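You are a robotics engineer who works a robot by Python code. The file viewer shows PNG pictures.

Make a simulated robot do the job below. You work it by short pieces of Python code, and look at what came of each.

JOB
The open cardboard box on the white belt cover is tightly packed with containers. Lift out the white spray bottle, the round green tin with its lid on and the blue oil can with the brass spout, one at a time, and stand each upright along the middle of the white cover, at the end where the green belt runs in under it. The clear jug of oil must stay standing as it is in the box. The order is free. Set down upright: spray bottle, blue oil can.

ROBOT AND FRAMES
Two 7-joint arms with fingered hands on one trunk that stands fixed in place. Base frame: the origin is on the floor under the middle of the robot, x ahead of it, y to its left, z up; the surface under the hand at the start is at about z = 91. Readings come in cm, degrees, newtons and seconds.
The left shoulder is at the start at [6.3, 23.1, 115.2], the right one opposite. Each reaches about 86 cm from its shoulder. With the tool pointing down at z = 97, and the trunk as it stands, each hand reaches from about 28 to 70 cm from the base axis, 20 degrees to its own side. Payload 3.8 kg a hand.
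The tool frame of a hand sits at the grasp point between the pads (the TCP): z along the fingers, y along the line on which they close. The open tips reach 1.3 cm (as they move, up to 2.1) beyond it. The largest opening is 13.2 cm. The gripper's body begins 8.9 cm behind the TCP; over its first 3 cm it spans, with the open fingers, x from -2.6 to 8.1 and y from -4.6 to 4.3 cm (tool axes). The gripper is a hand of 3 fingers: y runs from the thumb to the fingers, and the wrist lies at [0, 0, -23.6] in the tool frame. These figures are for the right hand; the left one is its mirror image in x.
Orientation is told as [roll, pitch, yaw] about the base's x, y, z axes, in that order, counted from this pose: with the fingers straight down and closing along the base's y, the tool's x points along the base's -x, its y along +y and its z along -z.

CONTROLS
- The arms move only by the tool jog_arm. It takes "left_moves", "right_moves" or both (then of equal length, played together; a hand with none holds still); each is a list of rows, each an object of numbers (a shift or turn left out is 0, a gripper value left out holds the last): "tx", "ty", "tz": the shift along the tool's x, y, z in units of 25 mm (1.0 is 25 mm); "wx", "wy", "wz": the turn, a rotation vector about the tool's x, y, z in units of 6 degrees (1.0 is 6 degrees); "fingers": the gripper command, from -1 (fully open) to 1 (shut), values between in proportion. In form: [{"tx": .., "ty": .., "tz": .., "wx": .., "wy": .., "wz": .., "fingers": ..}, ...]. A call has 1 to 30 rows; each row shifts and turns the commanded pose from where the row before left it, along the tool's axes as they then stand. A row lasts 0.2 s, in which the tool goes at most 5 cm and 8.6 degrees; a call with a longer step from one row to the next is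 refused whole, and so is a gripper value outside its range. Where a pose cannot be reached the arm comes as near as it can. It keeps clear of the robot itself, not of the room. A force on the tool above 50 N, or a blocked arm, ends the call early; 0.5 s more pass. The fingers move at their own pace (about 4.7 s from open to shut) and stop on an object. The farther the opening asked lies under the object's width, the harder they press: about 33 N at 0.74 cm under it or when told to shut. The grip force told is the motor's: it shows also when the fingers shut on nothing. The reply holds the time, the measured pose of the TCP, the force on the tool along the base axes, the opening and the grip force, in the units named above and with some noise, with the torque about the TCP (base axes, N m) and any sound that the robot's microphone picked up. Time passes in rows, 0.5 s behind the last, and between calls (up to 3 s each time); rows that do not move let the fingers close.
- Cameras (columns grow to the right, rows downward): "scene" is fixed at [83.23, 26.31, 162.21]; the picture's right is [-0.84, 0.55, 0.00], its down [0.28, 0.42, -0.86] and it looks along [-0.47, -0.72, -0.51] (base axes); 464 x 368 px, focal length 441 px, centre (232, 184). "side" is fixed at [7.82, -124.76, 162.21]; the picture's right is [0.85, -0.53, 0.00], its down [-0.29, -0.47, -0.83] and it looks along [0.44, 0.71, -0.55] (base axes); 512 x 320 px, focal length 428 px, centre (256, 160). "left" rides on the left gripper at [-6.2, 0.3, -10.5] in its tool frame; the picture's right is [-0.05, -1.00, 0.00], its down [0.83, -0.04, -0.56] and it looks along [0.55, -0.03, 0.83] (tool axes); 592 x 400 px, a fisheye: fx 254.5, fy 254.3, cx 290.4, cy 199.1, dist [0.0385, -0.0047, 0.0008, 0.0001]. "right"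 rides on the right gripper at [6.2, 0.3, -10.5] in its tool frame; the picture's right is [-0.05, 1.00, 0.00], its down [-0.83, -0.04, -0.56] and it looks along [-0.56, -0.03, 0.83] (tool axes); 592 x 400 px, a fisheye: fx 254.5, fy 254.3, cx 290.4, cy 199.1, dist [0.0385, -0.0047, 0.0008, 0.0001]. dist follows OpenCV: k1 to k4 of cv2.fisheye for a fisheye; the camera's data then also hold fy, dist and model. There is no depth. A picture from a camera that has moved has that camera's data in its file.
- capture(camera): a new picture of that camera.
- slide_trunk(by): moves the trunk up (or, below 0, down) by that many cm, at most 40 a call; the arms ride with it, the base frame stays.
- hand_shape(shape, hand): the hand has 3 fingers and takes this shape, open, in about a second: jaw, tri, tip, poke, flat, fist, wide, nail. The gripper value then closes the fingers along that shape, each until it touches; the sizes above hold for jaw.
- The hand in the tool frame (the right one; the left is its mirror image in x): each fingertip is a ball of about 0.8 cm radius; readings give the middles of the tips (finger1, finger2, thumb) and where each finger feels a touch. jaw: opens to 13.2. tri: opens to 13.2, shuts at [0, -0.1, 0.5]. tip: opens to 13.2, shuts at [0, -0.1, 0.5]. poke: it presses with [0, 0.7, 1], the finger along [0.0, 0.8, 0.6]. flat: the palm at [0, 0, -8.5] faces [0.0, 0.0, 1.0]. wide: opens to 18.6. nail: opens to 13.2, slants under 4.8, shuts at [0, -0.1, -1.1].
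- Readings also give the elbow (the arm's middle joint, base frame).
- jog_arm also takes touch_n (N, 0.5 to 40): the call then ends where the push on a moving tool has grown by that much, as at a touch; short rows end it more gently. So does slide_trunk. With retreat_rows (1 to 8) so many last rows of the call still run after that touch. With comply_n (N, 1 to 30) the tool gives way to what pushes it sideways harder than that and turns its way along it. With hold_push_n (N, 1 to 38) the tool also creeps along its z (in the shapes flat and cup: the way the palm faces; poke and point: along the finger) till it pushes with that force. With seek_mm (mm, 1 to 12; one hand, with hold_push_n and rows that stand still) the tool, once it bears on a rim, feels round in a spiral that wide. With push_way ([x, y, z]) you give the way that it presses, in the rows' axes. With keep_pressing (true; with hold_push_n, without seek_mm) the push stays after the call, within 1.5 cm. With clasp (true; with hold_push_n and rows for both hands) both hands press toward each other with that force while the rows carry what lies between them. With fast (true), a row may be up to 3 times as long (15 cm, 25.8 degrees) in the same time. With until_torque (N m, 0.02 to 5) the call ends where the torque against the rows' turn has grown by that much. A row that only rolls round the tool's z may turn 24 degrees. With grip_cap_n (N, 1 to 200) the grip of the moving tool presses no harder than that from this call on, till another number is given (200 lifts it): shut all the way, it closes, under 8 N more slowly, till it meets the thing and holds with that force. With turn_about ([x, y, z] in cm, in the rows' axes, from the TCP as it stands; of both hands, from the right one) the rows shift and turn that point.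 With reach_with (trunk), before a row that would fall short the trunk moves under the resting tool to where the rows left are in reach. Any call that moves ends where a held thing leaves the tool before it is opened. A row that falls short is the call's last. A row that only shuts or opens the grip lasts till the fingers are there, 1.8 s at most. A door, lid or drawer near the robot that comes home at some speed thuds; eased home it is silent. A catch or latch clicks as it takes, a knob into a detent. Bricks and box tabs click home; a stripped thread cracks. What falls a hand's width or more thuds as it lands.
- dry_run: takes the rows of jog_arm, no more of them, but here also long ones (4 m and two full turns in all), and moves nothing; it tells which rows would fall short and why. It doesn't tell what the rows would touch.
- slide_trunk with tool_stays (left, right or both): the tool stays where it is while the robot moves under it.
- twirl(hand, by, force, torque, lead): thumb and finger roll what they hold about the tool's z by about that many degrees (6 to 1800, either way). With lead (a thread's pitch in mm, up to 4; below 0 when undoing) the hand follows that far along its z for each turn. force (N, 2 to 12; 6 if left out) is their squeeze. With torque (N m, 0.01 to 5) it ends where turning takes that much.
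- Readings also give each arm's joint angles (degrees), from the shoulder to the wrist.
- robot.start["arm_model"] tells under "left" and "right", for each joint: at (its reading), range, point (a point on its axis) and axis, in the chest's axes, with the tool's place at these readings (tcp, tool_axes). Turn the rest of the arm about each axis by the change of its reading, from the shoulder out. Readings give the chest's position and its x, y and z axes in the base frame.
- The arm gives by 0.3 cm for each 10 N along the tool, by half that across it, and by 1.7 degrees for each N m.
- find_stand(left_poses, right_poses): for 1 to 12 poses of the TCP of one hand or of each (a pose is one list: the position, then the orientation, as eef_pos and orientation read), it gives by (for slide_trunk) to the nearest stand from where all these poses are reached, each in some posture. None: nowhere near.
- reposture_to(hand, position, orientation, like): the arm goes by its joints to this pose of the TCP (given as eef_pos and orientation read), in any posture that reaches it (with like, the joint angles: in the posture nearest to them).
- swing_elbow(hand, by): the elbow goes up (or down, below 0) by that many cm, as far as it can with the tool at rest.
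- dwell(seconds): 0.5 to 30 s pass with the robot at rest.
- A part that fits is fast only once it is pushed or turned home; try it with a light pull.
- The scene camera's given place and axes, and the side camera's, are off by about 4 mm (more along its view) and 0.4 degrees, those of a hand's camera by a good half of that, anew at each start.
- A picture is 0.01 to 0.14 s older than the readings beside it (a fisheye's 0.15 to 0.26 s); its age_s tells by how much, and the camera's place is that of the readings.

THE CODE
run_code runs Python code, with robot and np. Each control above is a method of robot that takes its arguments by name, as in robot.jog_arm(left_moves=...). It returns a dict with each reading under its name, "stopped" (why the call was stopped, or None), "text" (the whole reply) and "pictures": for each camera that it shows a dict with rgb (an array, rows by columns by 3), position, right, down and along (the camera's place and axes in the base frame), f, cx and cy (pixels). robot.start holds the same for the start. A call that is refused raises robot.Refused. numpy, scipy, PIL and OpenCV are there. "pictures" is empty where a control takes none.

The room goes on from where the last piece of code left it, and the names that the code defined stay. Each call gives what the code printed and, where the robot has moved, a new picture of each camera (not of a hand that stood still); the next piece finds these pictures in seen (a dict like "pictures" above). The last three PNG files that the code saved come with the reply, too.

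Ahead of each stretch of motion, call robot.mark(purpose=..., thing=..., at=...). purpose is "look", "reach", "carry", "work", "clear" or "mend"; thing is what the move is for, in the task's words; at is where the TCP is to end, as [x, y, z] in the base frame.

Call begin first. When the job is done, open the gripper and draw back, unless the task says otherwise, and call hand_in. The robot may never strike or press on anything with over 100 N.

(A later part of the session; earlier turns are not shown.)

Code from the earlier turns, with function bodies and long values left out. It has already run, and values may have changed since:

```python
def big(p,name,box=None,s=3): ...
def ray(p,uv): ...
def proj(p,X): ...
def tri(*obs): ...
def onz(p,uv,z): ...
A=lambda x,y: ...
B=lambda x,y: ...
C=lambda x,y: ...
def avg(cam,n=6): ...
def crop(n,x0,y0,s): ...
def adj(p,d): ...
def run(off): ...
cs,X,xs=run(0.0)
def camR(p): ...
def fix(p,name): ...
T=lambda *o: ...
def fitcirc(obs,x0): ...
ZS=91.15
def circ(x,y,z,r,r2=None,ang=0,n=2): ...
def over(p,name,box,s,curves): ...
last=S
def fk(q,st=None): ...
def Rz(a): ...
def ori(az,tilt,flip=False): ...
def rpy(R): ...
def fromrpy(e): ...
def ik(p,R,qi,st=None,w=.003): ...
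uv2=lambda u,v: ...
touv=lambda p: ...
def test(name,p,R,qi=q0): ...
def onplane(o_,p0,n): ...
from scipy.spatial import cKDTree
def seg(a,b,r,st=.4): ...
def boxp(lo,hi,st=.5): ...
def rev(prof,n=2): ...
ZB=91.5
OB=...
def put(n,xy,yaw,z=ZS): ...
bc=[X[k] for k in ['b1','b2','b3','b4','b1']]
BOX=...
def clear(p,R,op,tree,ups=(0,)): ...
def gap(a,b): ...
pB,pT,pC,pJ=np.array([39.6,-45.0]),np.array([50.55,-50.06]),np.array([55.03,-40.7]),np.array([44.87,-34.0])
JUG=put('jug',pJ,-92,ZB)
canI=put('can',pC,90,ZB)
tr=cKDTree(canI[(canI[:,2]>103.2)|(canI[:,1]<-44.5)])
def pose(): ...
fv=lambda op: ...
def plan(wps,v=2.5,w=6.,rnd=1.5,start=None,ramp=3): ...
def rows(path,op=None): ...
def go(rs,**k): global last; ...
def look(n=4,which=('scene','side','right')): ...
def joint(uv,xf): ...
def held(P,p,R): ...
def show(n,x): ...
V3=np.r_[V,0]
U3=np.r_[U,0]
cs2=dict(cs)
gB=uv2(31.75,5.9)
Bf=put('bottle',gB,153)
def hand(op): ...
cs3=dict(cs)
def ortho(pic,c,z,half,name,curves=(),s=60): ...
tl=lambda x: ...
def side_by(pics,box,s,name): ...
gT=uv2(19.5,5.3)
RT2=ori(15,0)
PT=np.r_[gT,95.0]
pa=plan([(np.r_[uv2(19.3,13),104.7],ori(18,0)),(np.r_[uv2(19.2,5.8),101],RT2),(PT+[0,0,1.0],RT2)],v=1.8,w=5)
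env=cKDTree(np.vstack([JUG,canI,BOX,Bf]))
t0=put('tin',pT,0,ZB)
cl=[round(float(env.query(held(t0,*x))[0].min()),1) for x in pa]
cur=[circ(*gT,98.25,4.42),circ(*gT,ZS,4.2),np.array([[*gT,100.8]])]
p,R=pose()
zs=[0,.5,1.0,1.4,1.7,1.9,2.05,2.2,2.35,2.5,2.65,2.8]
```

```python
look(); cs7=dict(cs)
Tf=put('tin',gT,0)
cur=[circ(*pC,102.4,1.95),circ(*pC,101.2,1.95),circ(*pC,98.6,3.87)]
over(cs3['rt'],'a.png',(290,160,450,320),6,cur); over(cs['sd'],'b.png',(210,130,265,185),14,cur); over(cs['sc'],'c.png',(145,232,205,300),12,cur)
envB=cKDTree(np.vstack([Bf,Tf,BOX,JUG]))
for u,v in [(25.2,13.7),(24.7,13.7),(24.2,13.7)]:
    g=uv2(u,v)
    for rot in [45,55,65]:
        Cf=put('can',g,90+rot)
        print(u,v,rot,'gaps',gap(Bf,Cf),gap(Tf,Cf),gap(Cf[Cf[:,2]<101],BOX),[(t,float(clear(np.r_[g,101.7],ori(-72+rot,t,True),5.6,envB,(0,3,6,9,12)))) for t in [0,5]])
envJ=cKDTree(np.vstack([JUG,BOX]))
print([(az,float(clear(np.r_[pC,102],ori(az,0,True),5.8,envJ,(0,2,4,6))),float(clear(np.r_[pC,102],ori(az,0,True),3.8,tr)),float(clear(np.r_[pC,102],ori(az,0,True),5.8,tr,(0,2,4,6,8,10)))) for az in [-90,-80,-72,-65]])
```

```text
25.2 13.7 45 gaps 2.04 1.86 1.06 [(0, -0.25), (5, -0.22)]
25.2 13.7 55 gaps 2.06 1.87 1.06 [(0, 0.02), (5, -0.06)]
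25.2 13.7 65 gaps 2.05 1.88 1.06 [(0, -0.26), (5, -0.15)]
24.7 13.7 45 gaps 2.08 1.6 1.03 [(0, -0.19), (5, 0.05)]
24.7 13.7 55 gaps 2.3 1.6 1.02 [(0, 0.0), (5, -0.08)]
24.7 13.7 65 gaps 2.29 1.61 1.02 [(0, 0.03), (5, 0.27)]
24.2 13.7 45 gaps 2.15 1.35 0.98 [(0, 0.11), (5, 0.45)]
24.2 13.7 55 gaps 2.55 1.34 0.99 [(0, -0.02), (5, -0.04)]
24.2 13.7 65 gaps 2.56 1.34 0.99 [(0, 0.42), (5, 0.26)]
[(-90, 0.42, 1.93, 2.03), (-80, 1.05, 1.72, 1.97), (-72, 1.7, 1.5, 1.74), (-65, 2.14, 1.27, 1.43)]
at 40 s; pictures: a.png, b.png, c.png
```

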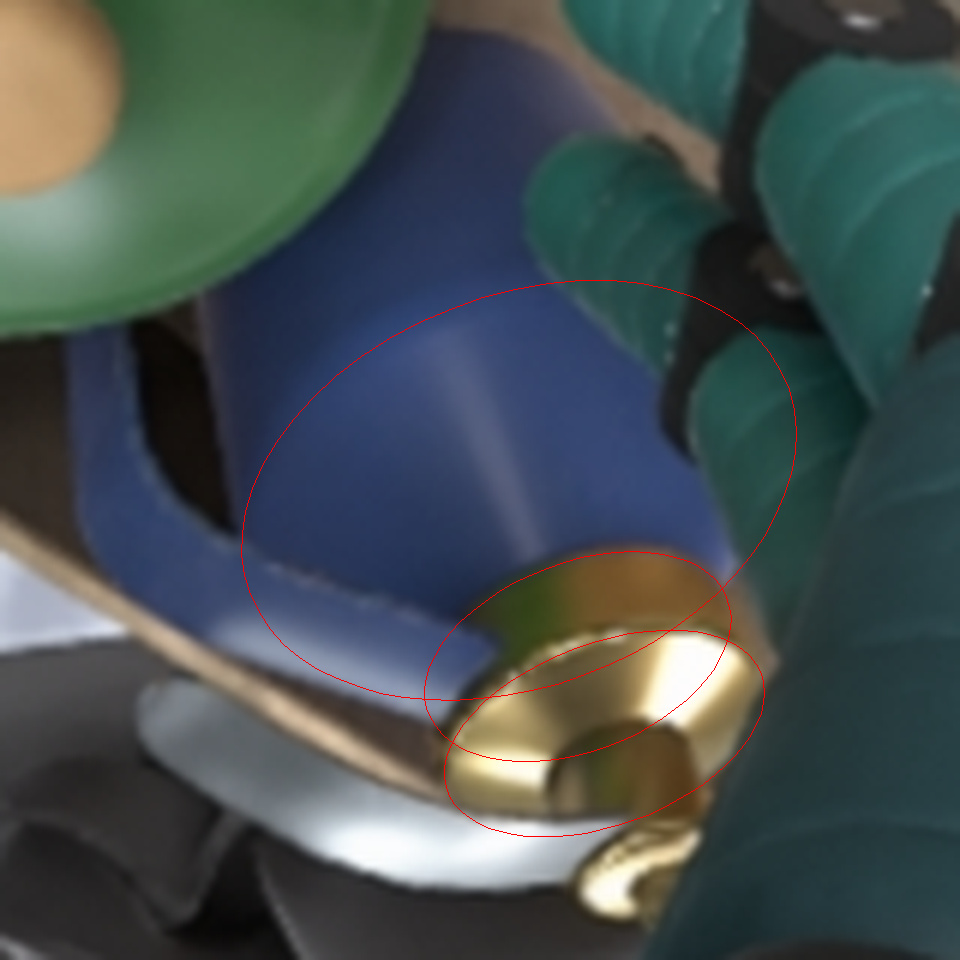

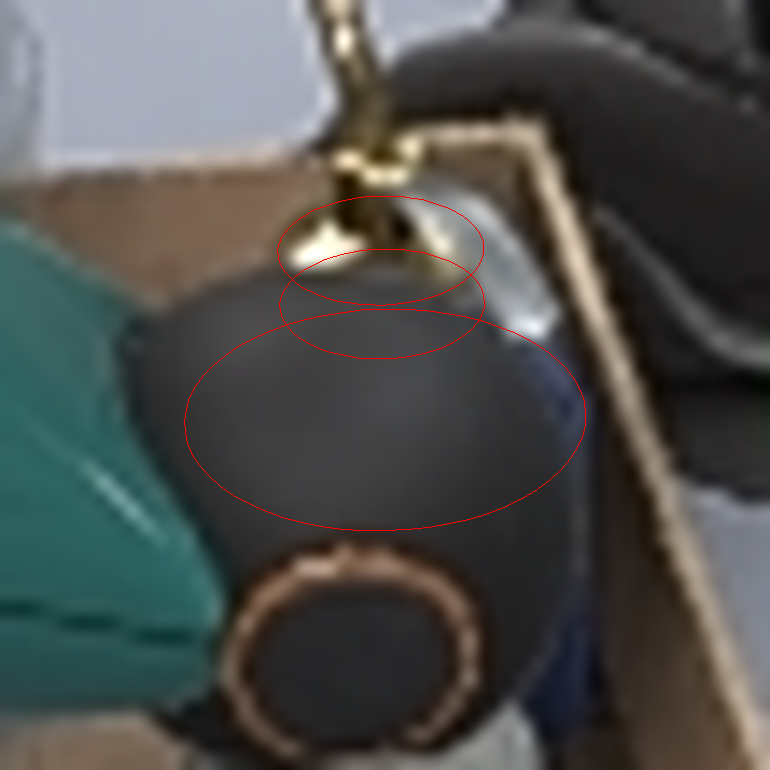

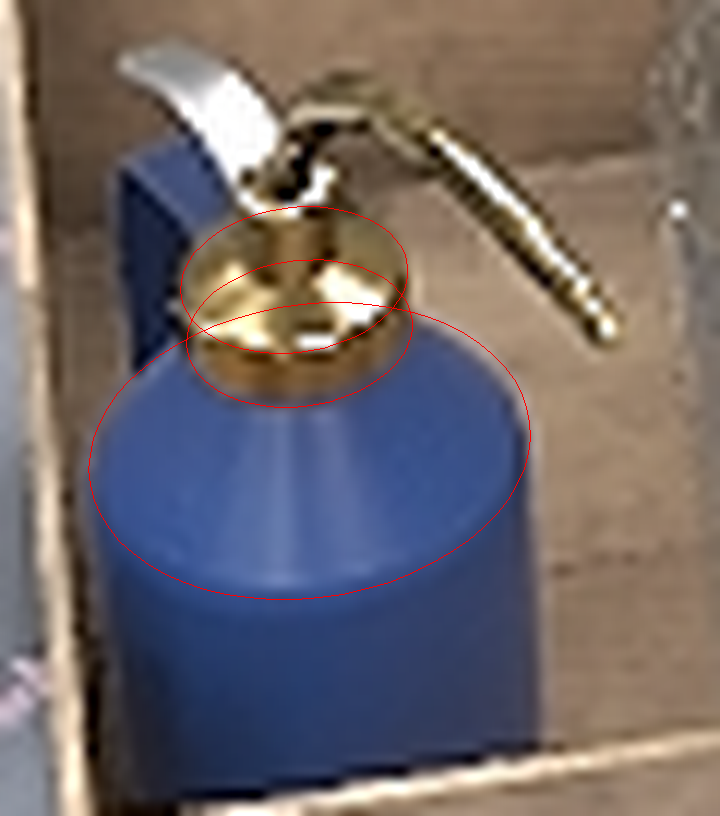

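```python
a8=crop('sc',85,110,6); b8=crop('sd',210,130,8); c8=crop('rt',20,120,3)
T2=lambda *o: tri(*[(cs2[c],uv) for c,uv in o])
show('nozzle +v top',T2(a8(384,140),b8(443,190),c8(978,542)))
show('head back',T2(a8(150,238),b8(840,322)))
OB['bottle']=np.vstack([rev([(0,5.25,3.1),(10,5.25,3.1),(13,4.55,2.8),(16.6,2.75,2),(18.9,1.45,1.45),(20.7,1.45,1.45),(20.8,1.65,1.65),(24,1.65,1.65)],2.5),boxp([-3.8,-1.25,23.8],[4.4,1.25,26.9]),boxp([4.4,-.8,24.9],[5.8,.8,26.7]),boxp([3.4,-.6,19.8],[4.4,.6,24])])
Bf=put('bottle',gB,153); print(touv(gB+Rz(153)[:2,:2]@[5.8,-.8]))
RC=ori(-72,0,True); AC=np.r_[pC,104.5]
p,R=pose()
pa=plan([(np.r_[p[:2],99],R),(np.r_[p[:2],103.5],R),(np.r_[uv2(19.5,14),107],ori(-140,0,True)),(np.r_[pC+[-1,-6],108],ori(-80,0,True)),(AC+[0,0,1.5],RC),(AC,RC)],v=2.2,w=7.5)
env=cKDTree(np.vstack([JUG,canI,Tf,BOX,Bf]))
rs=rows(pa)
for r in rs[8:]: r['fingers']=fv(5.8)
print(len(rs),[(round(float(x[0][2])),float(clear(*x,np.clip(10.2-.5*(i-8),5.8,10.2),env))) for i,x in enumerate(pa)])
print(robot.dry_run(right_moves=rs+[dict(tz=1),dict(tz=-4)])['text'])
gC=uv2(24.6,13.7); envB=cKDTree(np.vstack([Bf,Tf,BOX,JUG]))
for rot in [40,50,60]:
    RC2=ori(-72+rot,0,True); st=(np.r_[pC,102.0],RC)
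    pb=plan([(np.r_[pC,111.5],RC),(np.r_[uv2(22.3,22),111.3],ori(-72+rot*.6,0,True)),(np.r_[uv2(22.6,13.8),111],RC2),(np.r_[uv2(23.8,13.7),107.5],RC2),(np.r_[gC,104],RC2),(np.r_[gC,101.65],RC2)],v=1.8,start=st,rnd=.7)
    print(rot,[float(clear(*x,3.8,envB)) for x in pb[12:]]); print('  ',[round(float(envB.query((canI-st[0])@RC@x[1].T+x[0])[0].min()),1) for x in pb[12:]])
```

```text
nozzle +v top (array([ 46.46, -67.06, 117.87]), [0.17, 0.02, 0.16]) [25.9   6.92]
head back (array([ 54.93, -72.12, 113.8 ]), [0.08, 0.08]) [35.7   5.83]
[25.99  6.95]
24 [(92, -0.88), (93, -0.82), (94, -0.18), (96, 0.5), (98, 0.7), (100, 0.88), (102, 1.91), (104, 1.58), (105, 1.57), (106, 2.32), (106, 3.01), (107, 4.53), (107, 5.96), (107, 5.68), (107, 5.55), (108, 5.22), (108, 4.56), (108, 3.63), (108, 2.63), (108, 2.54), (107, 2.57), (107, 2.12), (105, 1.86), (105, 1.71), (104, 1.59)]
every row is in reach
right fingertips at the last pose, as now bent (base frame): [[49.9, -43.7, 111.3], [49.2, -41.4, 111.3], [61.0, -38.9, 111.4]]
40 [7.6, 8.78, 9.16, 7.37, 5.62, 3.97, 2.61, 2.21, 2.15, 2.0, 1.95, 1.94, 1.95, 1.93]
   [2.3, 1.8, 1.7, 1.6, 1.5, 1.5, 1.3, 0.8, 0.9, 1.0, 1.0, 1.0, 1.0, 1.0]
50 [7.78, 8.95, 8.86, 7.04, 5.25, 3.53, 2.04, 1.78, 1.95, 1.6, 1.95, 1.77, 1.52, 1.43]
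   [2.3, 1.8, 1.7, 1.6, 1.5, 1.5, 1.3, 0.8, 0.9, 1.0, 1.0, 1.0, 1.0, 1.0]
60 [7.97, 8.73, 8.65, 6.83, 5.05, 3.33, 1.81, 1.66, 1.61, 1.37, 1.89, 1.55, 1.23, 1.1]
   [2.3, 1.8, 1.7, 1.6, 1.5, 1.5, 1.3, 0.8, 0.9, 1.0, 1.0, 1.0, 1.0, 1.0]
at 40 s; pictures: scene, side
```

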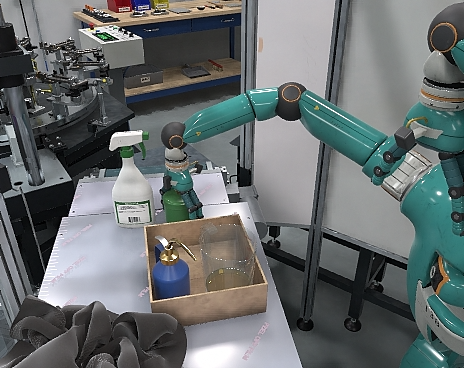

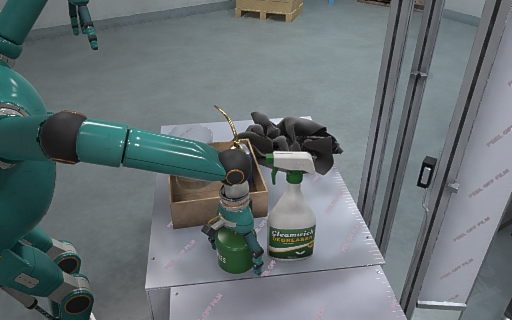

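```python
p,R=pose(); e=np.r_[gT,103.0]
robot.mark(purpose='clear',thing='round green tin',at=e.tolist())
go(rows(plan([(e,R)],v=2.2)))
if not last['stopped'] and 'heard' not in last['text'] and 'right_touch' not in last['text']:
    pa=plan([(np.r_[uv2(19.5,14),107],ori(-140,0,True)),(np.r_[pC+[-1,-6],108],ori(-80,0,True)),(AC+[0,0,1.5],RC),(AC,RC)],v=2.2,w=7.5)
    cl=[float(clear(*x,np.clip(10.2-.45*i,5.8,10.2),env)) for i,x in enumerate(pa)]; print(cl); assert min(cl)>1
    robot.mark(purpose='reach',thing='blue oil can',at=[*map(float,pC),102.0])
    go(rows(pa,5.8))
    look(); cs8=dict(cs); p,R=pose()
    tips=[p+R@np.array(t) for t in last['right_fingertips']]
    cur=[circ(*pC,102.4,1.95),circ(*pC,101.2,1.95),circ(*pC,98.6,3.87)]+[[t] for t in tips]+[circ(t[0],t[1],101.5,.8) for t in tips]
    over(cs['rt'],'a.png',(170,50,430,300),4,cur)
```

```text
t: 41.7
right_eef_pos: [39.95, -65.97, 102.84]
right_orientation: [-0.5, -0.2, 15.2]
right_wrist_force: [0.7, -0.4, 0.6]
right_ft_torque: [0.0, 0.03, -0.01]
right_opening: 10.17
right_grasp_force: 0.0
right_shape: jaw
right_fingertips: [[1.12, 5.89, 0.45], [-1.25, 5.92, 0.54], [-0.03, -5.98, 0.42]]
right_joint angles: [-12.5, 118.3, 19.1, 59.4, -60.2, 89.1, 53.2]
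right_elbow: [13.16, -52.44, 125.24]
right joints allow a turn about the tool's z of: [120.0, -220.0]
trunk travel left (down, up): [-42.4, 5.7]
chest position: [2.36, 0.02, 112.64] 
stopped: None
[1.9, 2.04, 1.71, 1.68, 2.44, 3.04, 4.52, 5.93, 5.7, 5.55, 5.39, 4.66, 3.64, 2.64, 2.55, 2.57, 2.13, 1.86, 1.71, 1.59]
t: 45.9
right_eef_pos: [55.23, -40.65, 104.67]
right_orientation: [0.0, -0.3, 108.0]
right_wrist_force: [0.3, -0.2, 0.6]
right_ft_torque: [-0.02, -0.02, 0.0]
right_opening: 5.73
right_grasp_force: 0.0
right_shape: jaw
right_fingertips: [[1.22, 3.62, 0.52], [-1.13, 3.71, 0.47], [0.03, -3.78, 0.35]]
right_joint angles: [-38.8, 146.7, 49.0, 60.0, -49.1, 85.5, -11.6]
right_elbow: [25.28, -41.99, 128.92]
right joints allow a turn about the tool's z of: [180.0, -160.0]
trunk travel left (down, up): [-42.4, 5.7]
chest position: [2.47, -0.11, 112.86] 
stopped: None
at 46 s; pictures: scene, right, side, a.png
```

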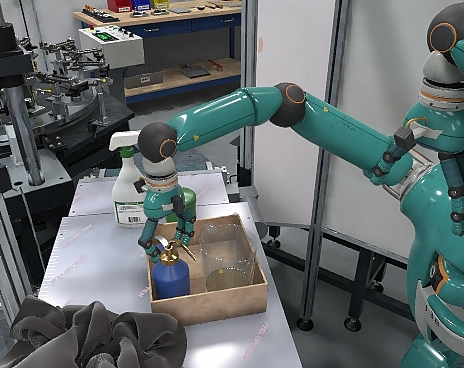

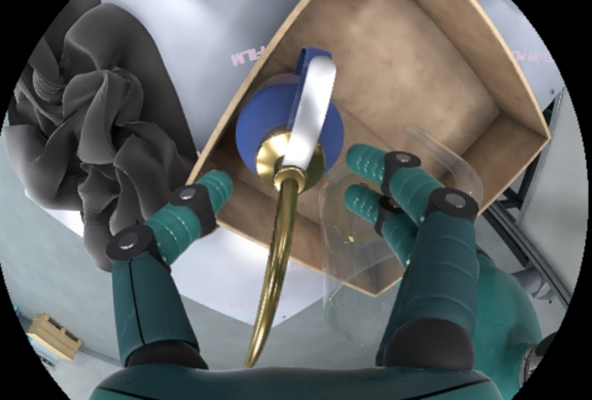

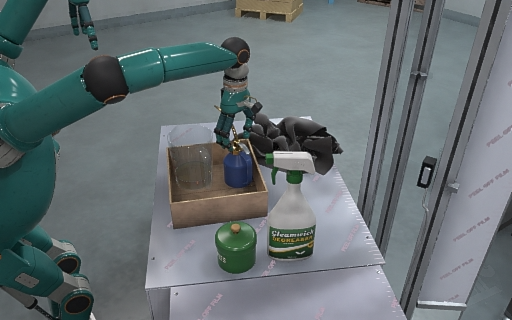

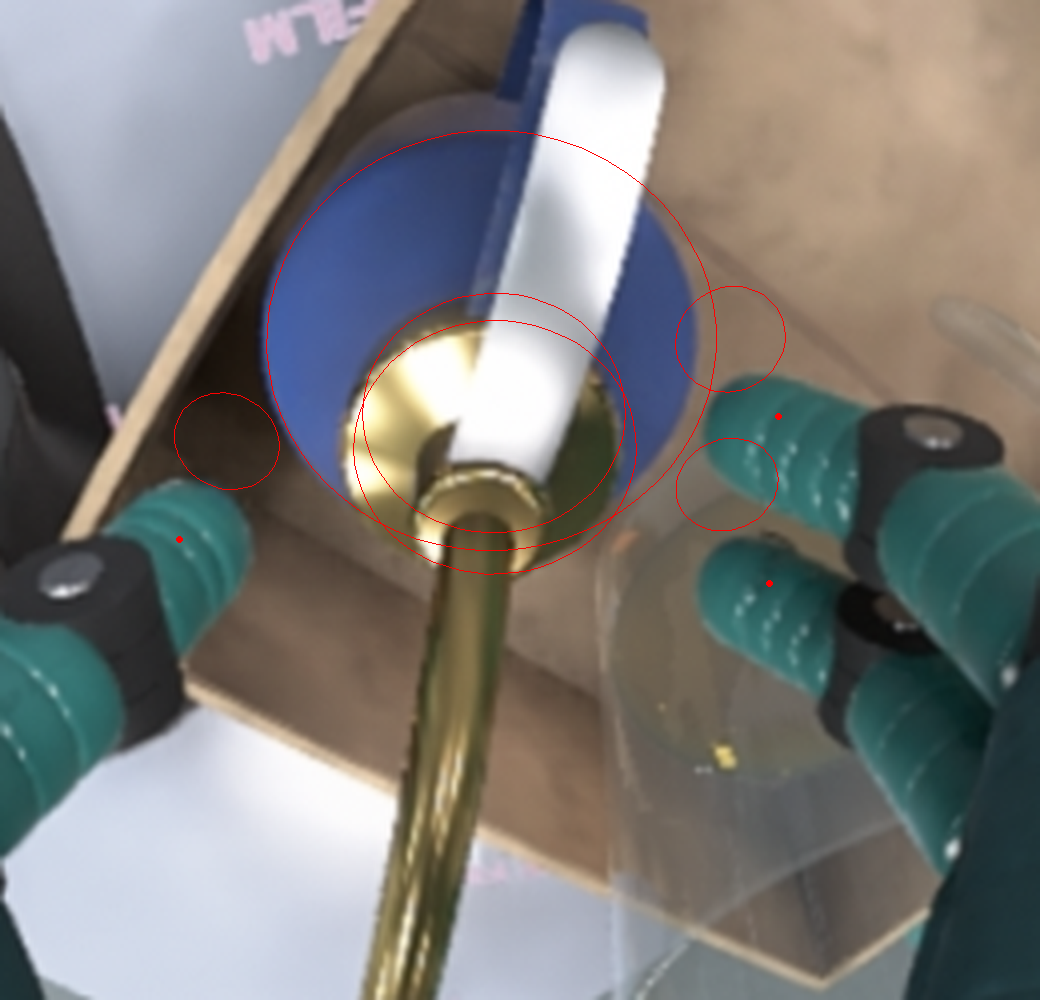

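```python
c9=crop('rt',170,50,4); p,R=pose()
print([tl(onz(cs['rt'],o[1],102.4)) for o in [c9(341,450),c9(622,445),c9(470,330)]])
go(rows(plan([(np.r_[55.15,-40.66,101.9],RC)],v=.8,ramp=2),5.0))
look(n=2); p,R=pose()
tips=[p+R@np.array(t) for t in last['right_fingertips']]; print(np.round(tips,2))
if not last['stopped'] and abs(p[2]-101.93)<.2:
    go([dict(fingers=1)]*4,grip_cap_n=22)
look(); p,R=pose()
over(cs['rt'],'a.png',(170,80,430,330),4,[]); over(cs['sd'],'b.png',(210,115,270,190),12,[]); over(cs['sc'],'c.png',(135,215,205,300),12,[])
```

```text
[array([ 0.21, -1.91,  2.27]), array([0.07, 1.95, 2.27]), array([ 1.83, -0.04,  2.26])]
t: 47.4
right_eef_pos: [55.04, -40.65, 101.85]
right_orientation: [-0.1, -0.3, 108.0]
right_wrist_force: [-1.0, 0.3, -0.7]
right_ft_torque: [-0.03, 0.04, -0.01]
right_opening: 4.97
right_grasp_force: 0.0
right_shape: jaw
right_fingertips: [[1.14, 3.19, 0.54], [-1.14, 3.23, 0.46], [-0.05, -3.39, 0.39]]
right_joint angles: [-40.6, 146.1, 48.2, 62.9, -49.2, 81.3, -10.7]
right_elbow: [25.31, -42.55, 127.97]
right joints allow a turn about the tool's z of: [180.0, -160.0]
trunk travel left (down, up): [-42.4, 5.7]
chest position: [2.46, -0.12, 112.86] 
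stopped: None
[[ 52.36 -42.72 101.3 ]
 [ 51.62 -40.56 101.39]
 [ 58.25 -39.55 101.47]]
t: 49.4
right_eef_pos: [55.06, -40.63, 101.83]
right_orientation: [-0.1, -0.3, 108.0]
right_wrist_force: [0.6, 0.5, -0.7]
right_mean force: [0.49, 0.1, 0.07]
right_ft_torque: [0.0, 0.01, 0.0]
right_opening: 3.2
right_grasp_force: 15.4
right_shape: jaw
right_fingertips: [[1.21, 2.52, 0.53], [-1.23, 2.29, 0.51], [-0.03, -2.37, 0.41]]
right_touch: [[0.91, 1.97, 0.49], [-0.9, 1.8, 0.43], [0.12, -1.79, 0.44]]
right_joint angles: [-40.7, 146.1, 48.2, 62.9, -49.2, 81.3, -10.7]
right_elbow: [25.31, -42.55, 127.97]
right joints allow a turn about the tool's z of: [180.0, -160.0]
trunk travel left (down, up): [-42.4, 5.7]
chest position: [2.47, -0.12, 112.86] 
stopped: None
at 49 s; pictures: scene, right, side, a.png, b.png, c.png
```

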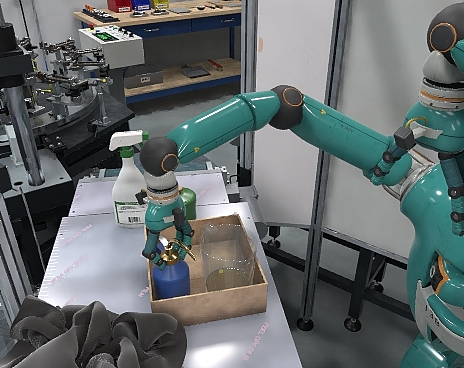

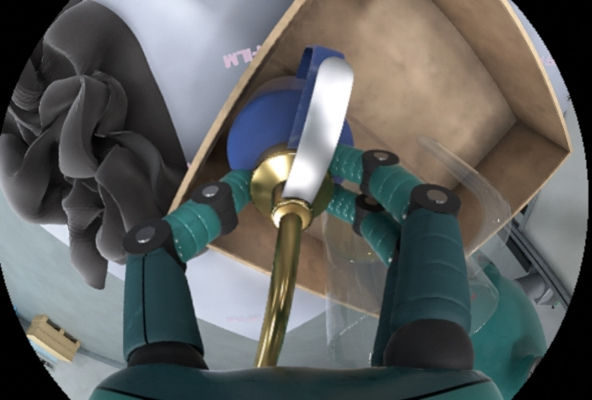

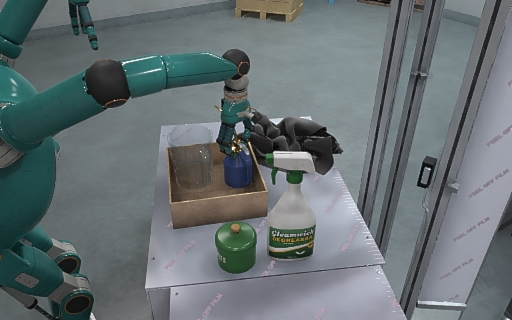

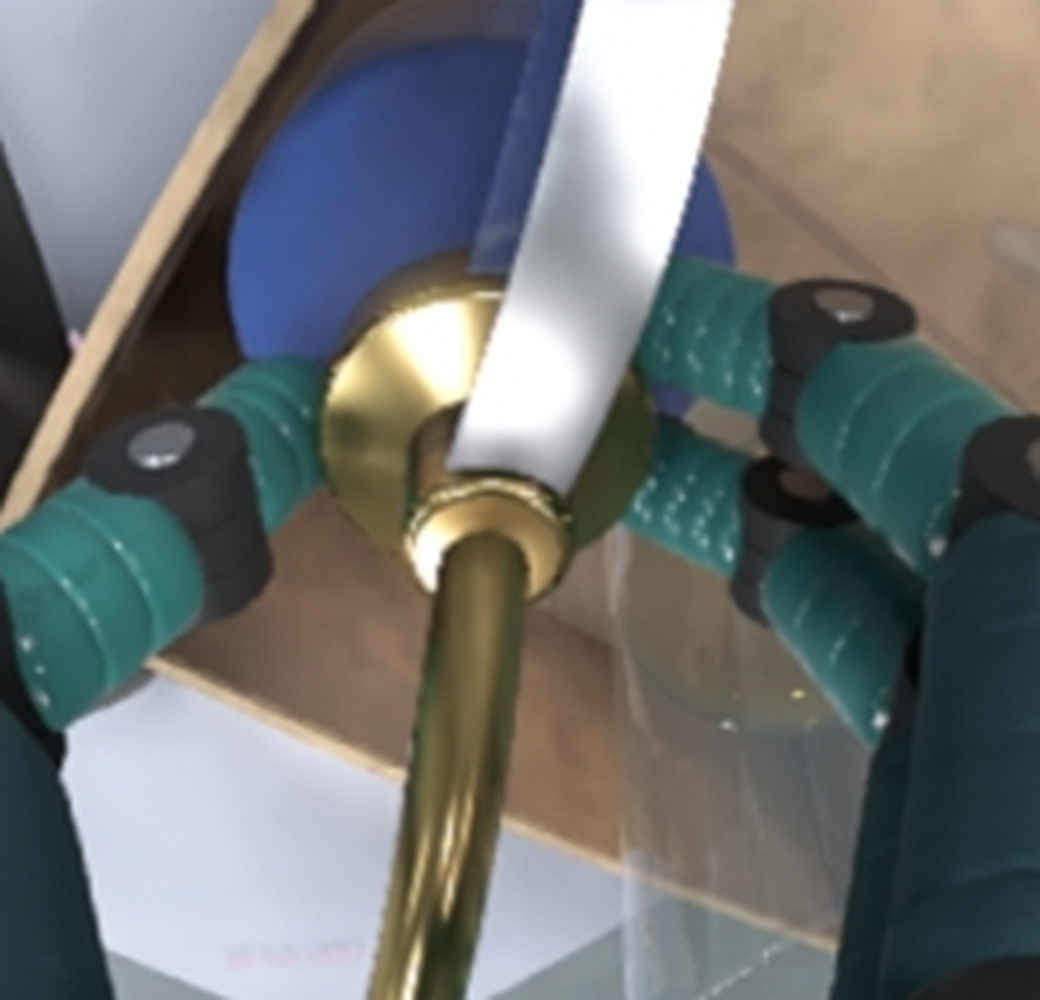

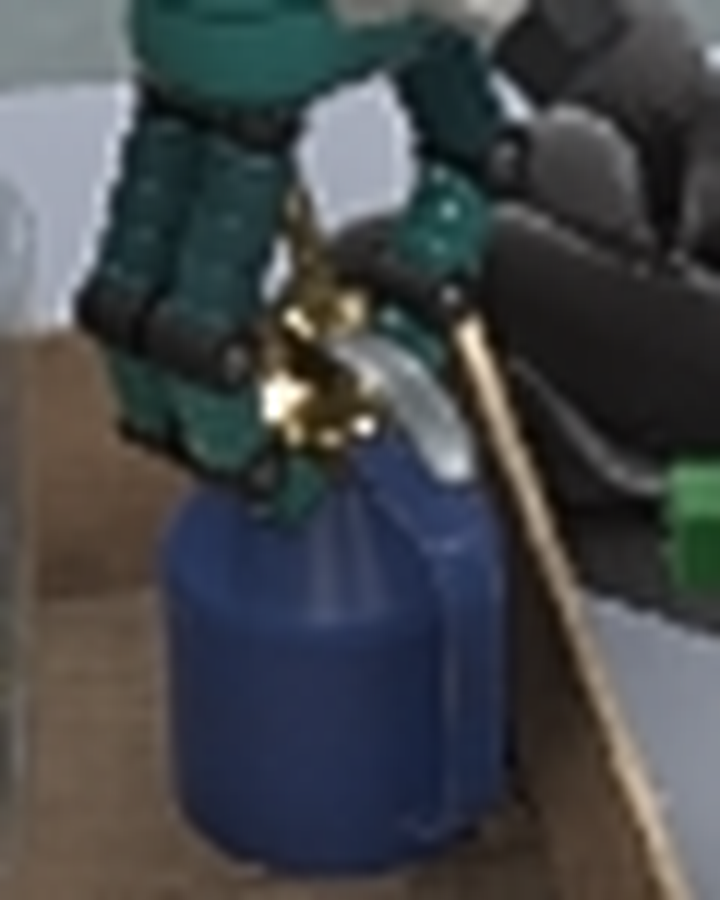

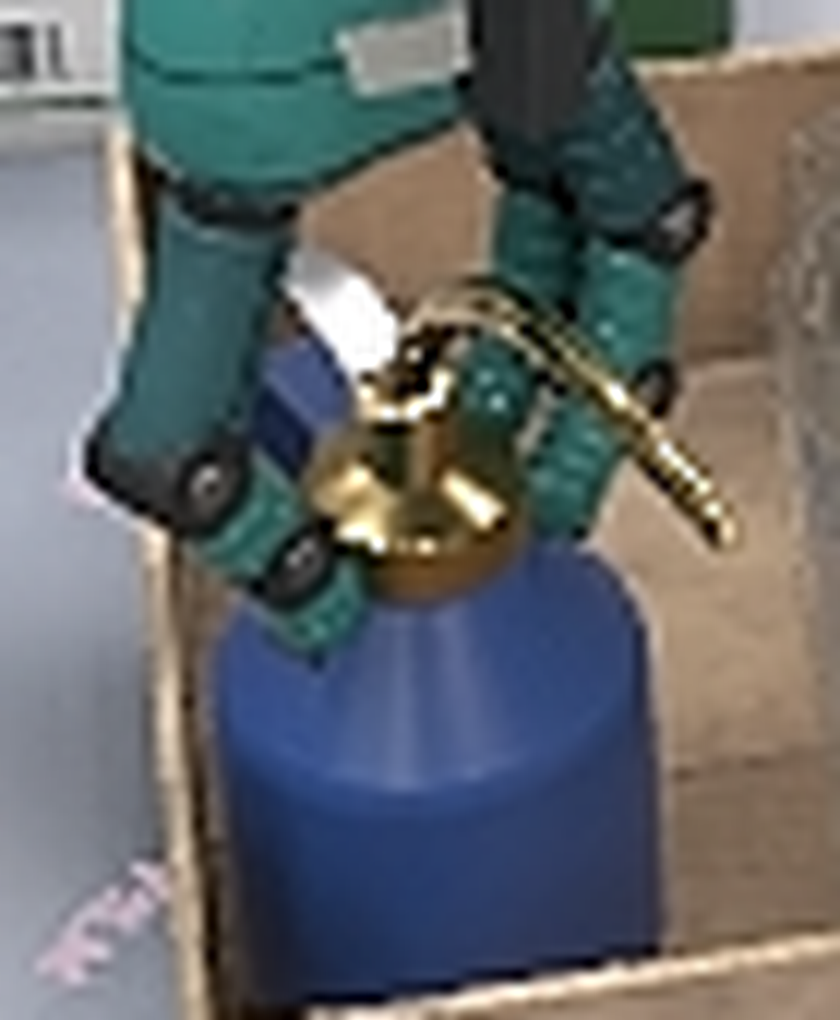

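```python
pg,Rg=pose(); picG=cs['rt']
robot.mark(purpose='carry',thing='blue oil can',at=[*map(float,gC),101.5])
go([dict(fingers=1)]+rows(plan([(pg-U3*.4+[0,0,3],Rg),(pg-U3*.5+[0,0,9.7],Rg)],v=1.3)))
look(); p,R=pose()
side_by([picG,cs['rt']],(200,40,400,260),3,'a.png')
cur=[held(c,p,R) for c in [circ(*pC,98.6,3.87),circ(*pC,91.6,3.87),circ(*pC,102.4,1.95)]]
over(cs['sd'],'b.png',(205,90,275,190),10,cur); over(cs['sc'],'c.png',(130,175,210,290),9,cur)
```

```text
t: 52.1
right_eef_pos: [54.61, -40.42, 111.41]
right_orientation: [-0.1, -0.4, 108.0]
right_wrist_force: [1.3, -0.2, -2.4]
right_ft_torque: [0.01, -0.01, 0.0]
right_opening: 3.12
right_grasp_force: 22.5
right_shape: jaw
right_fingertips: [[1.21, 2.52, 0.53], [-1.23, 2.29, 0.51], [-0.03, -2.37, 0.41]]
right_touch: [[0.97, 2.01, 0.47], [-0.92, 1.83, 0.47], [0.14, -1.83, 0.41]]
right_joint angles: [-38.9, 146.7, 62.1, 51.9, -56.4, 98.6, -11.3]
right_elbow: [25.05, -41.52, 128.99]
right joints allow a turn about the tool's z of: [180.0, -160.0]
trunk travel left (down, up): [-42.4, 5.7]
chest position: [2.31, 0.06, 112.73] 
stopped: None
at 52 s; pictures: scene, right, side, a.png, b.png, c.png
```

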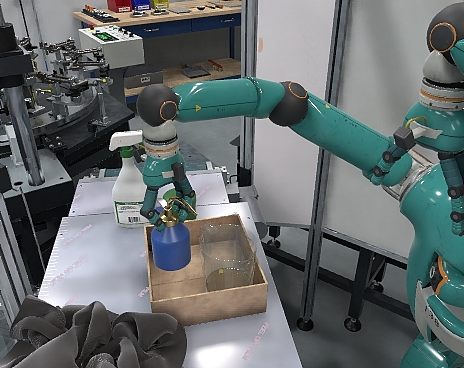

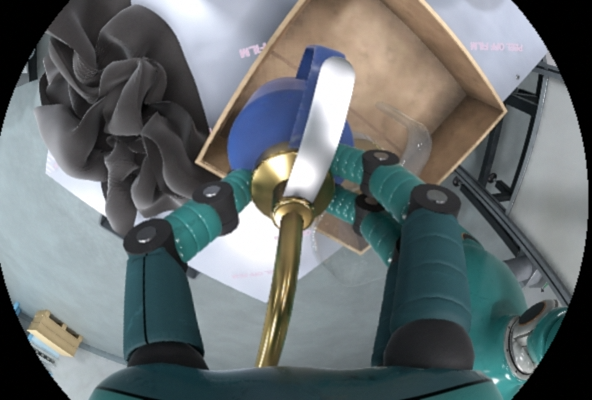

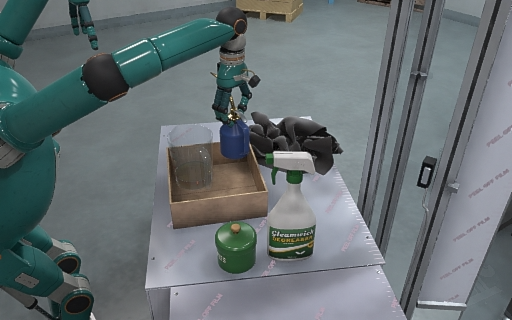

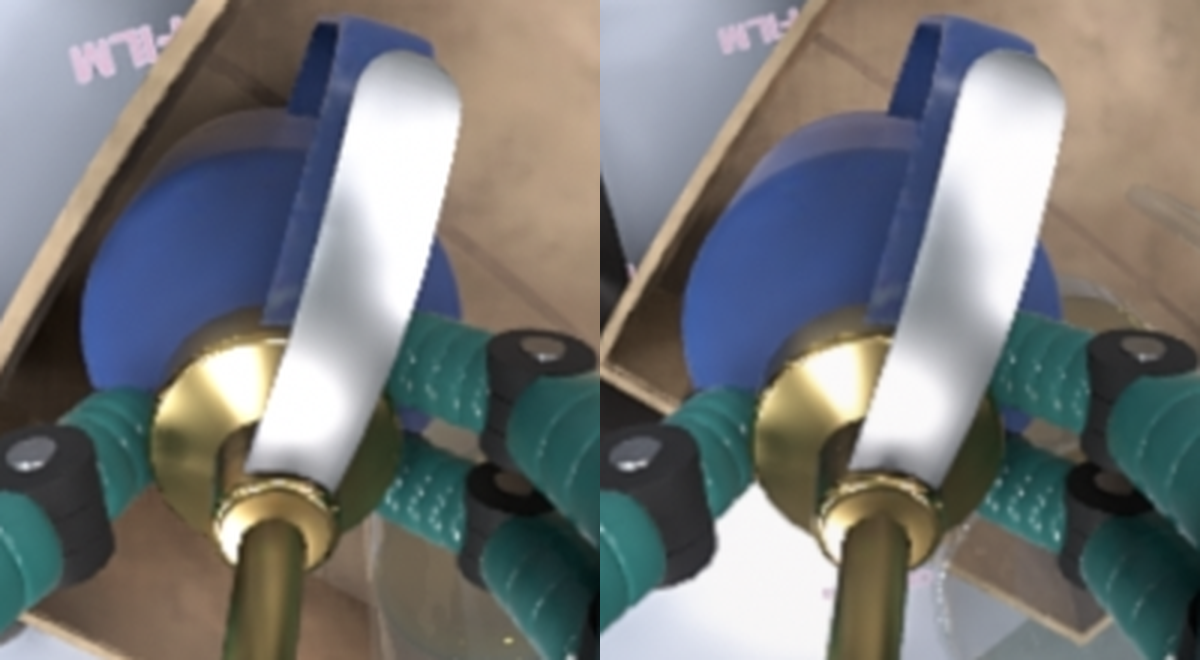

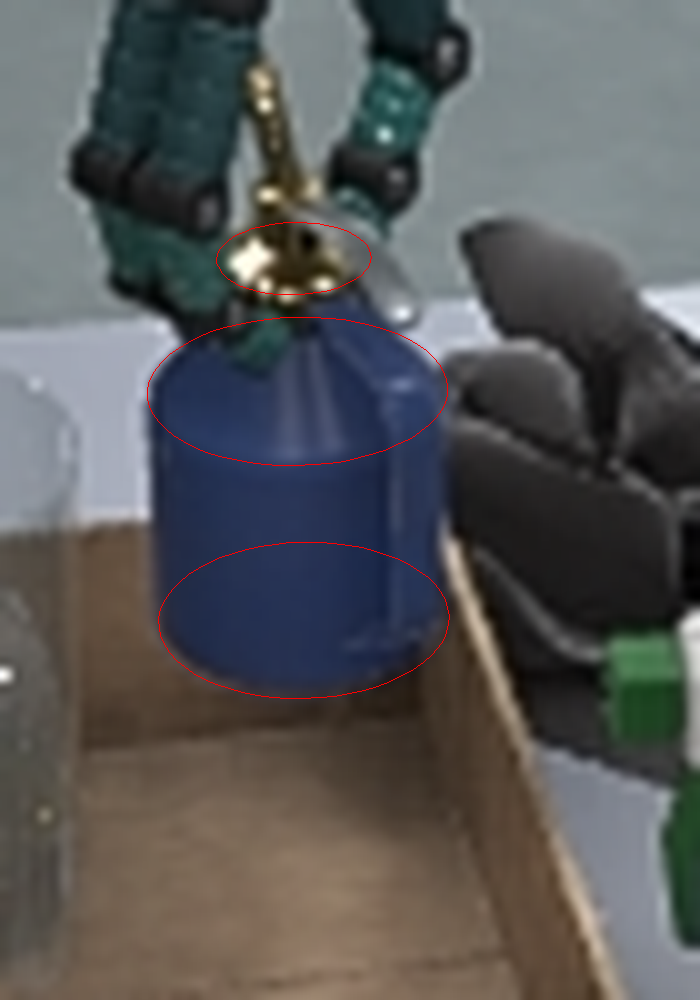

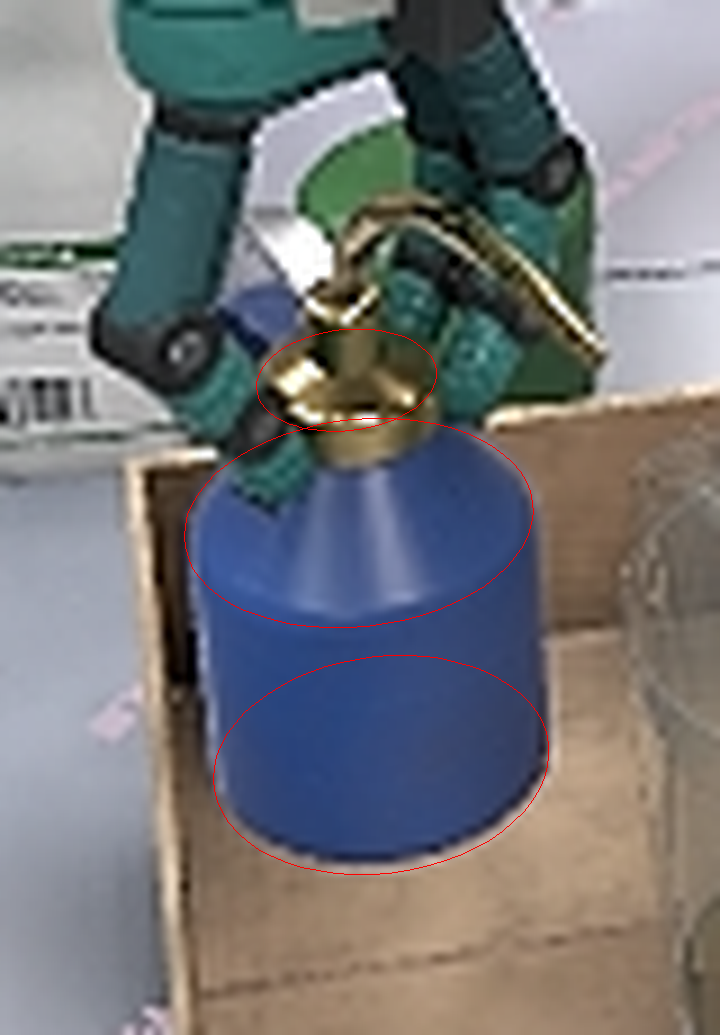

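```python
gC=uv2(24.8,13.55); RC2=Rz(45)@Rg; PC=np.r_[gC,pg[2]-.35]
pb=plan([(np.r_[uv2(22.6,22),111.3],Rz(28)@Rg),(np.r_[uv2(23.2,13.6),111],RC2),(np.r_[uv2(24.2,13.55),107.5],RC2),(np.r_[gC,104.5],RC2),(PC+[0,0,1],RC2)],v=1.4,w=4,rnd=.9)
c1_=[float(clear(*x,3.3,envB)) for x in pb]; c2_=[round(float(envB.query(held(canI,*x))[0].min()),1) for x in pb]
print(len(pb),c1_,c2_)
d=robot.dry_run(right_moves=rows(pb))['text']; print(d)
assert min(c1_)>1.2 and min(c2_)>=.9 and 'every row' in d
go(rows(pb))
if not last['stopped']:
    p,R=pose()
    go(rows([(p-[0,0,.25*i],R) for i in range(8)]),touch_n=4)
```

```text
26 [5.11, 5.15, 5.34, 5.72, 6.31, 6.3, 6.35, 6.69, 7.28, 8.08, 9.03, 9.23, 7.86, 6.5, 5.16, 3.85, 2.59, 1.65, 1.55, 1.95, 1.7, 1.53, 1.7, 1.67, 1.66, 1.67] [1.9, 1.9, 2.1, 2.2, 2.3, 2.3, 2.3, 2.3, 2.3, 2.3, 1.9, 1.8, 1.8, 1.7, 1.7, 1.6, 1.6, 1.5, 1.1, 1.1, 1.2, 1.2, 1.2, 1.2, 1.2, 1.2]
every row is in reach
right fingertips at the last pose, as now bent (base frame): [[48.1, -63.3, 102.2], [46.0, -62.1, 102.2], [49.2, -58.4, 102.3]]
t: 57.3
right_eef_pos: [48.18, -60.6, 102.64]
right_orientation: [0.4, -0.3, 152.6]
right_wrist_force: [0.2, -0.4, -4.1]
right_ft_torque: [0.01, -0.01, 0.02]
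right_opening: 3.12
right_grasp_force: 21.6
right_shape: jaw
right_fingertips: [[1.21, 2.52, 0.53], [-1.23, 2.29, 0.51], [-0.03, -2.37, 0.41]]
right_touch: [[0.9, 2.03, 0.45], [-0.92, 1.8, 0.57], [0.12, -1.77, 0.37]]
right_joint angles: [-52.2, 131.1, 60.1, 44.7, -60.6, 91.7, -80.8]
right_elbow: [20.87, -48.99, 123.96]
right joints allow a turn about the tool's z of: [260.0, -90.0]
trunk travel left (down, up): [-42.4, 5.7]
chest position: [2.3, 0.05, 112.75] 
stopped: None
t: 59.3
right_eef_pos: [48.13, -60.52, 101.41]
right_orientation: [0.3, -0.2, 152.6]
right_wrist_force: [1.0, 0.3, -2.6]
right_ft_torque: [0.02, -0.06, -0.01]
right_opening: 3.15
right_grasp_force: 22.1
right_shape: jaw
right_fingertips: [[1.21, 2.52, 0.53], [-1.23, 2.29, 0.51], [-0.03, -2.37, 0.41]]
right_touch: [[0.94, 2.02, 0.52], [-0.9, 1.88, 0.51], [0.09, -1.79, 0.35]]
right_joint angles: [-53.0, 130.4, 59.6, 46.9, -60.1, 89.6, -80.0]
right_elbow: [20.66, -49.08, 123.91]
right joints allow a turn about the tool's z of: [260.0, -90.0]
trunk travel left (down, up): [-42.4, 5.7]
chest position: [2.29, 0.07, 112.74]
stopped in row 7 (right hand): the force on the tool changed by as much as was asked; the commanded pose now lies on the row's line, as far along as the tool got 
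stopped: stopped in row 7 (right hand): the force on the tool changed by as much as was asked; the commanded pose now lies on the row's line, as far along as the tool got
at 59 s; pictures: scene, right, side
```

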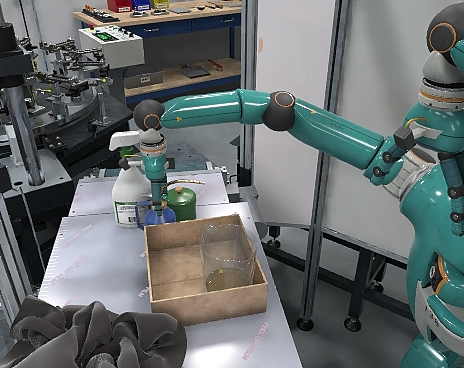

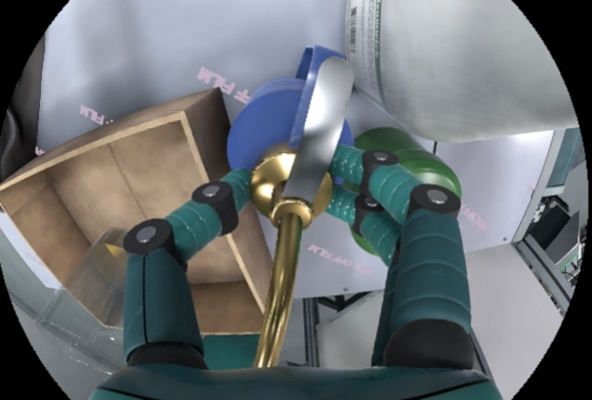

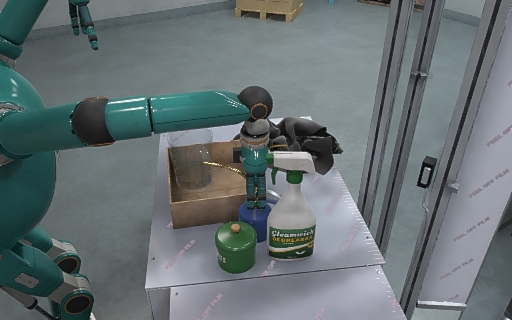

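```python
p,R=pose(); Cf=put('can',p[:2],135)
E=np.array([42,-45,122.])
pa=plan([(p+[0,0,3.5],R),(p-U3*1.6+V3*1.2+[0,0,9],R),(p-U3*2+V3*1.6+[0,0,13],R),(E,Rz(-20)@R)],v=2,w=5,rnd=1)
e1=cKDTree(Cf); 
k1=[float(clear(*x,6.2,e1)) for x in pa]; k2=[float(clear(*x,6.4,envB)) for x in pa]; print(k1,k2)
rs=rows(pa)
for r,x in zip(rs,pa):
    if x[0][2]>115: r['fingers']=-1
d=robot.dry_run(right_moves=rs)['text']; print(d)
assert min(k1)>.9 and min(k2)>1.0 and 'every row' in d
robot.mark(purpose='clear',thing='blue oil can',at=E.tolist())
go([dict(fingers=fv(6.4))])
if last['right_opening']>5.8 and 'right_touch' not in last['text']: go(rs)
```

```text
[0.93, 1.18, 1.19, 1.91, 2.42, 2.84, 3.03, 3.85, 4.75, 5.18, 5.39, 5.75, 6.58, 7.43, 8.49, 9.59, 10.57, 11.22, 11.48] [1.04, 1.13, 1.34, 1.67, 1.64, 2.28, 1.91, 2.08, 2.62, 4.11, 6.02, 7.97, 9.92, 11.9, 12.99, 13.72, 14.37, 14.7, 14.83]
every row is in reach
right fingertips at the last pose, as now bent (base frame): [[40.9, -47.6, 121.4], [39.4, -45.7, 121.4], [43.6, -43.4, 121.5]]
t: 60.7
right_eef_pos: [48.13, -60.52, 101.4]
right_orientation: [0.4, -0.2, 152.7]
right_wrist_force: [0.1, -0.1, 0.1]
right_mean force: [0.04, -0.09, -0.29]
right_ft_torque: [-0.03, 0.0, 0.03]
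right_opening: 6.38
right_grasp_force: 0.0
right_shape: jaw
right_fingertips: [[1.17, 3.93, 0.55], [-1.18, 3.92, 0.5], [-0.04, -4.05, 0.35]]
right_joint angles: [-53.0, 130.5, 59.5, 46.9, -60.1, 89.6, -79.9]
right_elbow: [20.55, -48.91, 124.01]
right joints allow a turn about the tool's z of: [260.0, -90.0]
trunk travel left (down, up): [-42.4, 5.7]
chest position: [2.28, 0.08, 112.75] 
stopped: None
t: 64.8
right_eef_pos: [41.78, -45.1, 121.85]
right_orientation: [0.0, -0.1, 132.7]
right_wrist_force: [0.3, -0.2, 0.6]
right_ft_torque: [-0.01, 0.02, 0.0]
right_opening: 13.16
right_grasp_force: 0.1
right_shape: jaw
right_fingertips: [[1.24, 7.41, 0.52], [-1.31, 7.4, 0.49], [-0.03, -7.54, 0.45]]
right_joint angles: [-8.9, 130.5, 52.2, 68.3, -59.5, 115.2, -32.1]
right_elbow: [15.55, -47.42, 131.52]
right joints allow a turn about the tool's z of: [210.0, -140.0]
trunk travel left (down, up): [-42.4, 5.7]
chest position: [2.31, 0.1, 112.7] 
stopped: None
at 65 s; pictures: scene, right, side
```

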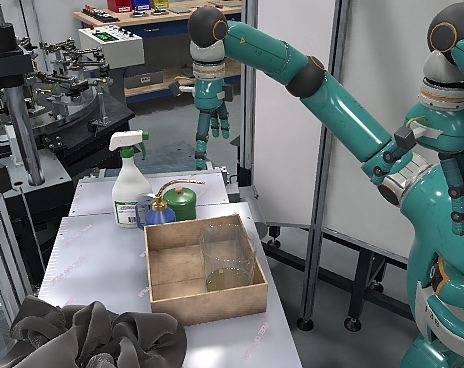

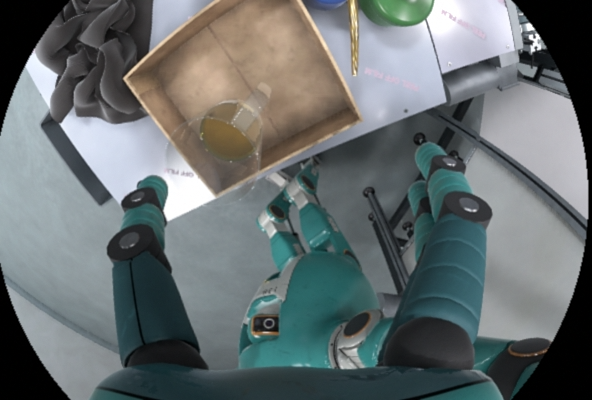

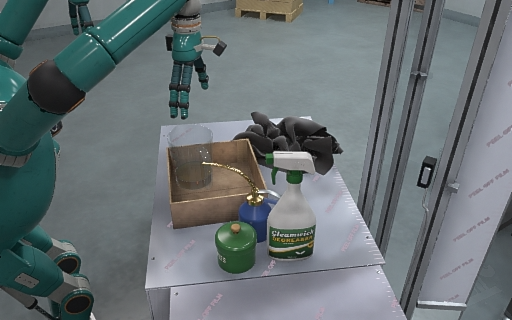

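```python
look()
cur=[circ(*gB,112,1.65),circ(*gC,102.05,1.95),circ(*gC,98.25,3.87),np.array([[*gT,100.8]]),circ(*gT,98.25,4.42),circ(*pJ,106,5.95),np.array(bc),np.array([[*uv2(26,-17),ZS],[*uv2(26,0),ZS]])]
over(cs['sc'],'a.png',(90,120,290,330),5,cur); over(cs['sd'],'b.png',(150,110,340,295),6,cur); big(cs['rt'],'c.png',(10,0,300,240),4)
```

```text
at 65 s; pictures: a.png, b.png, c.png
```

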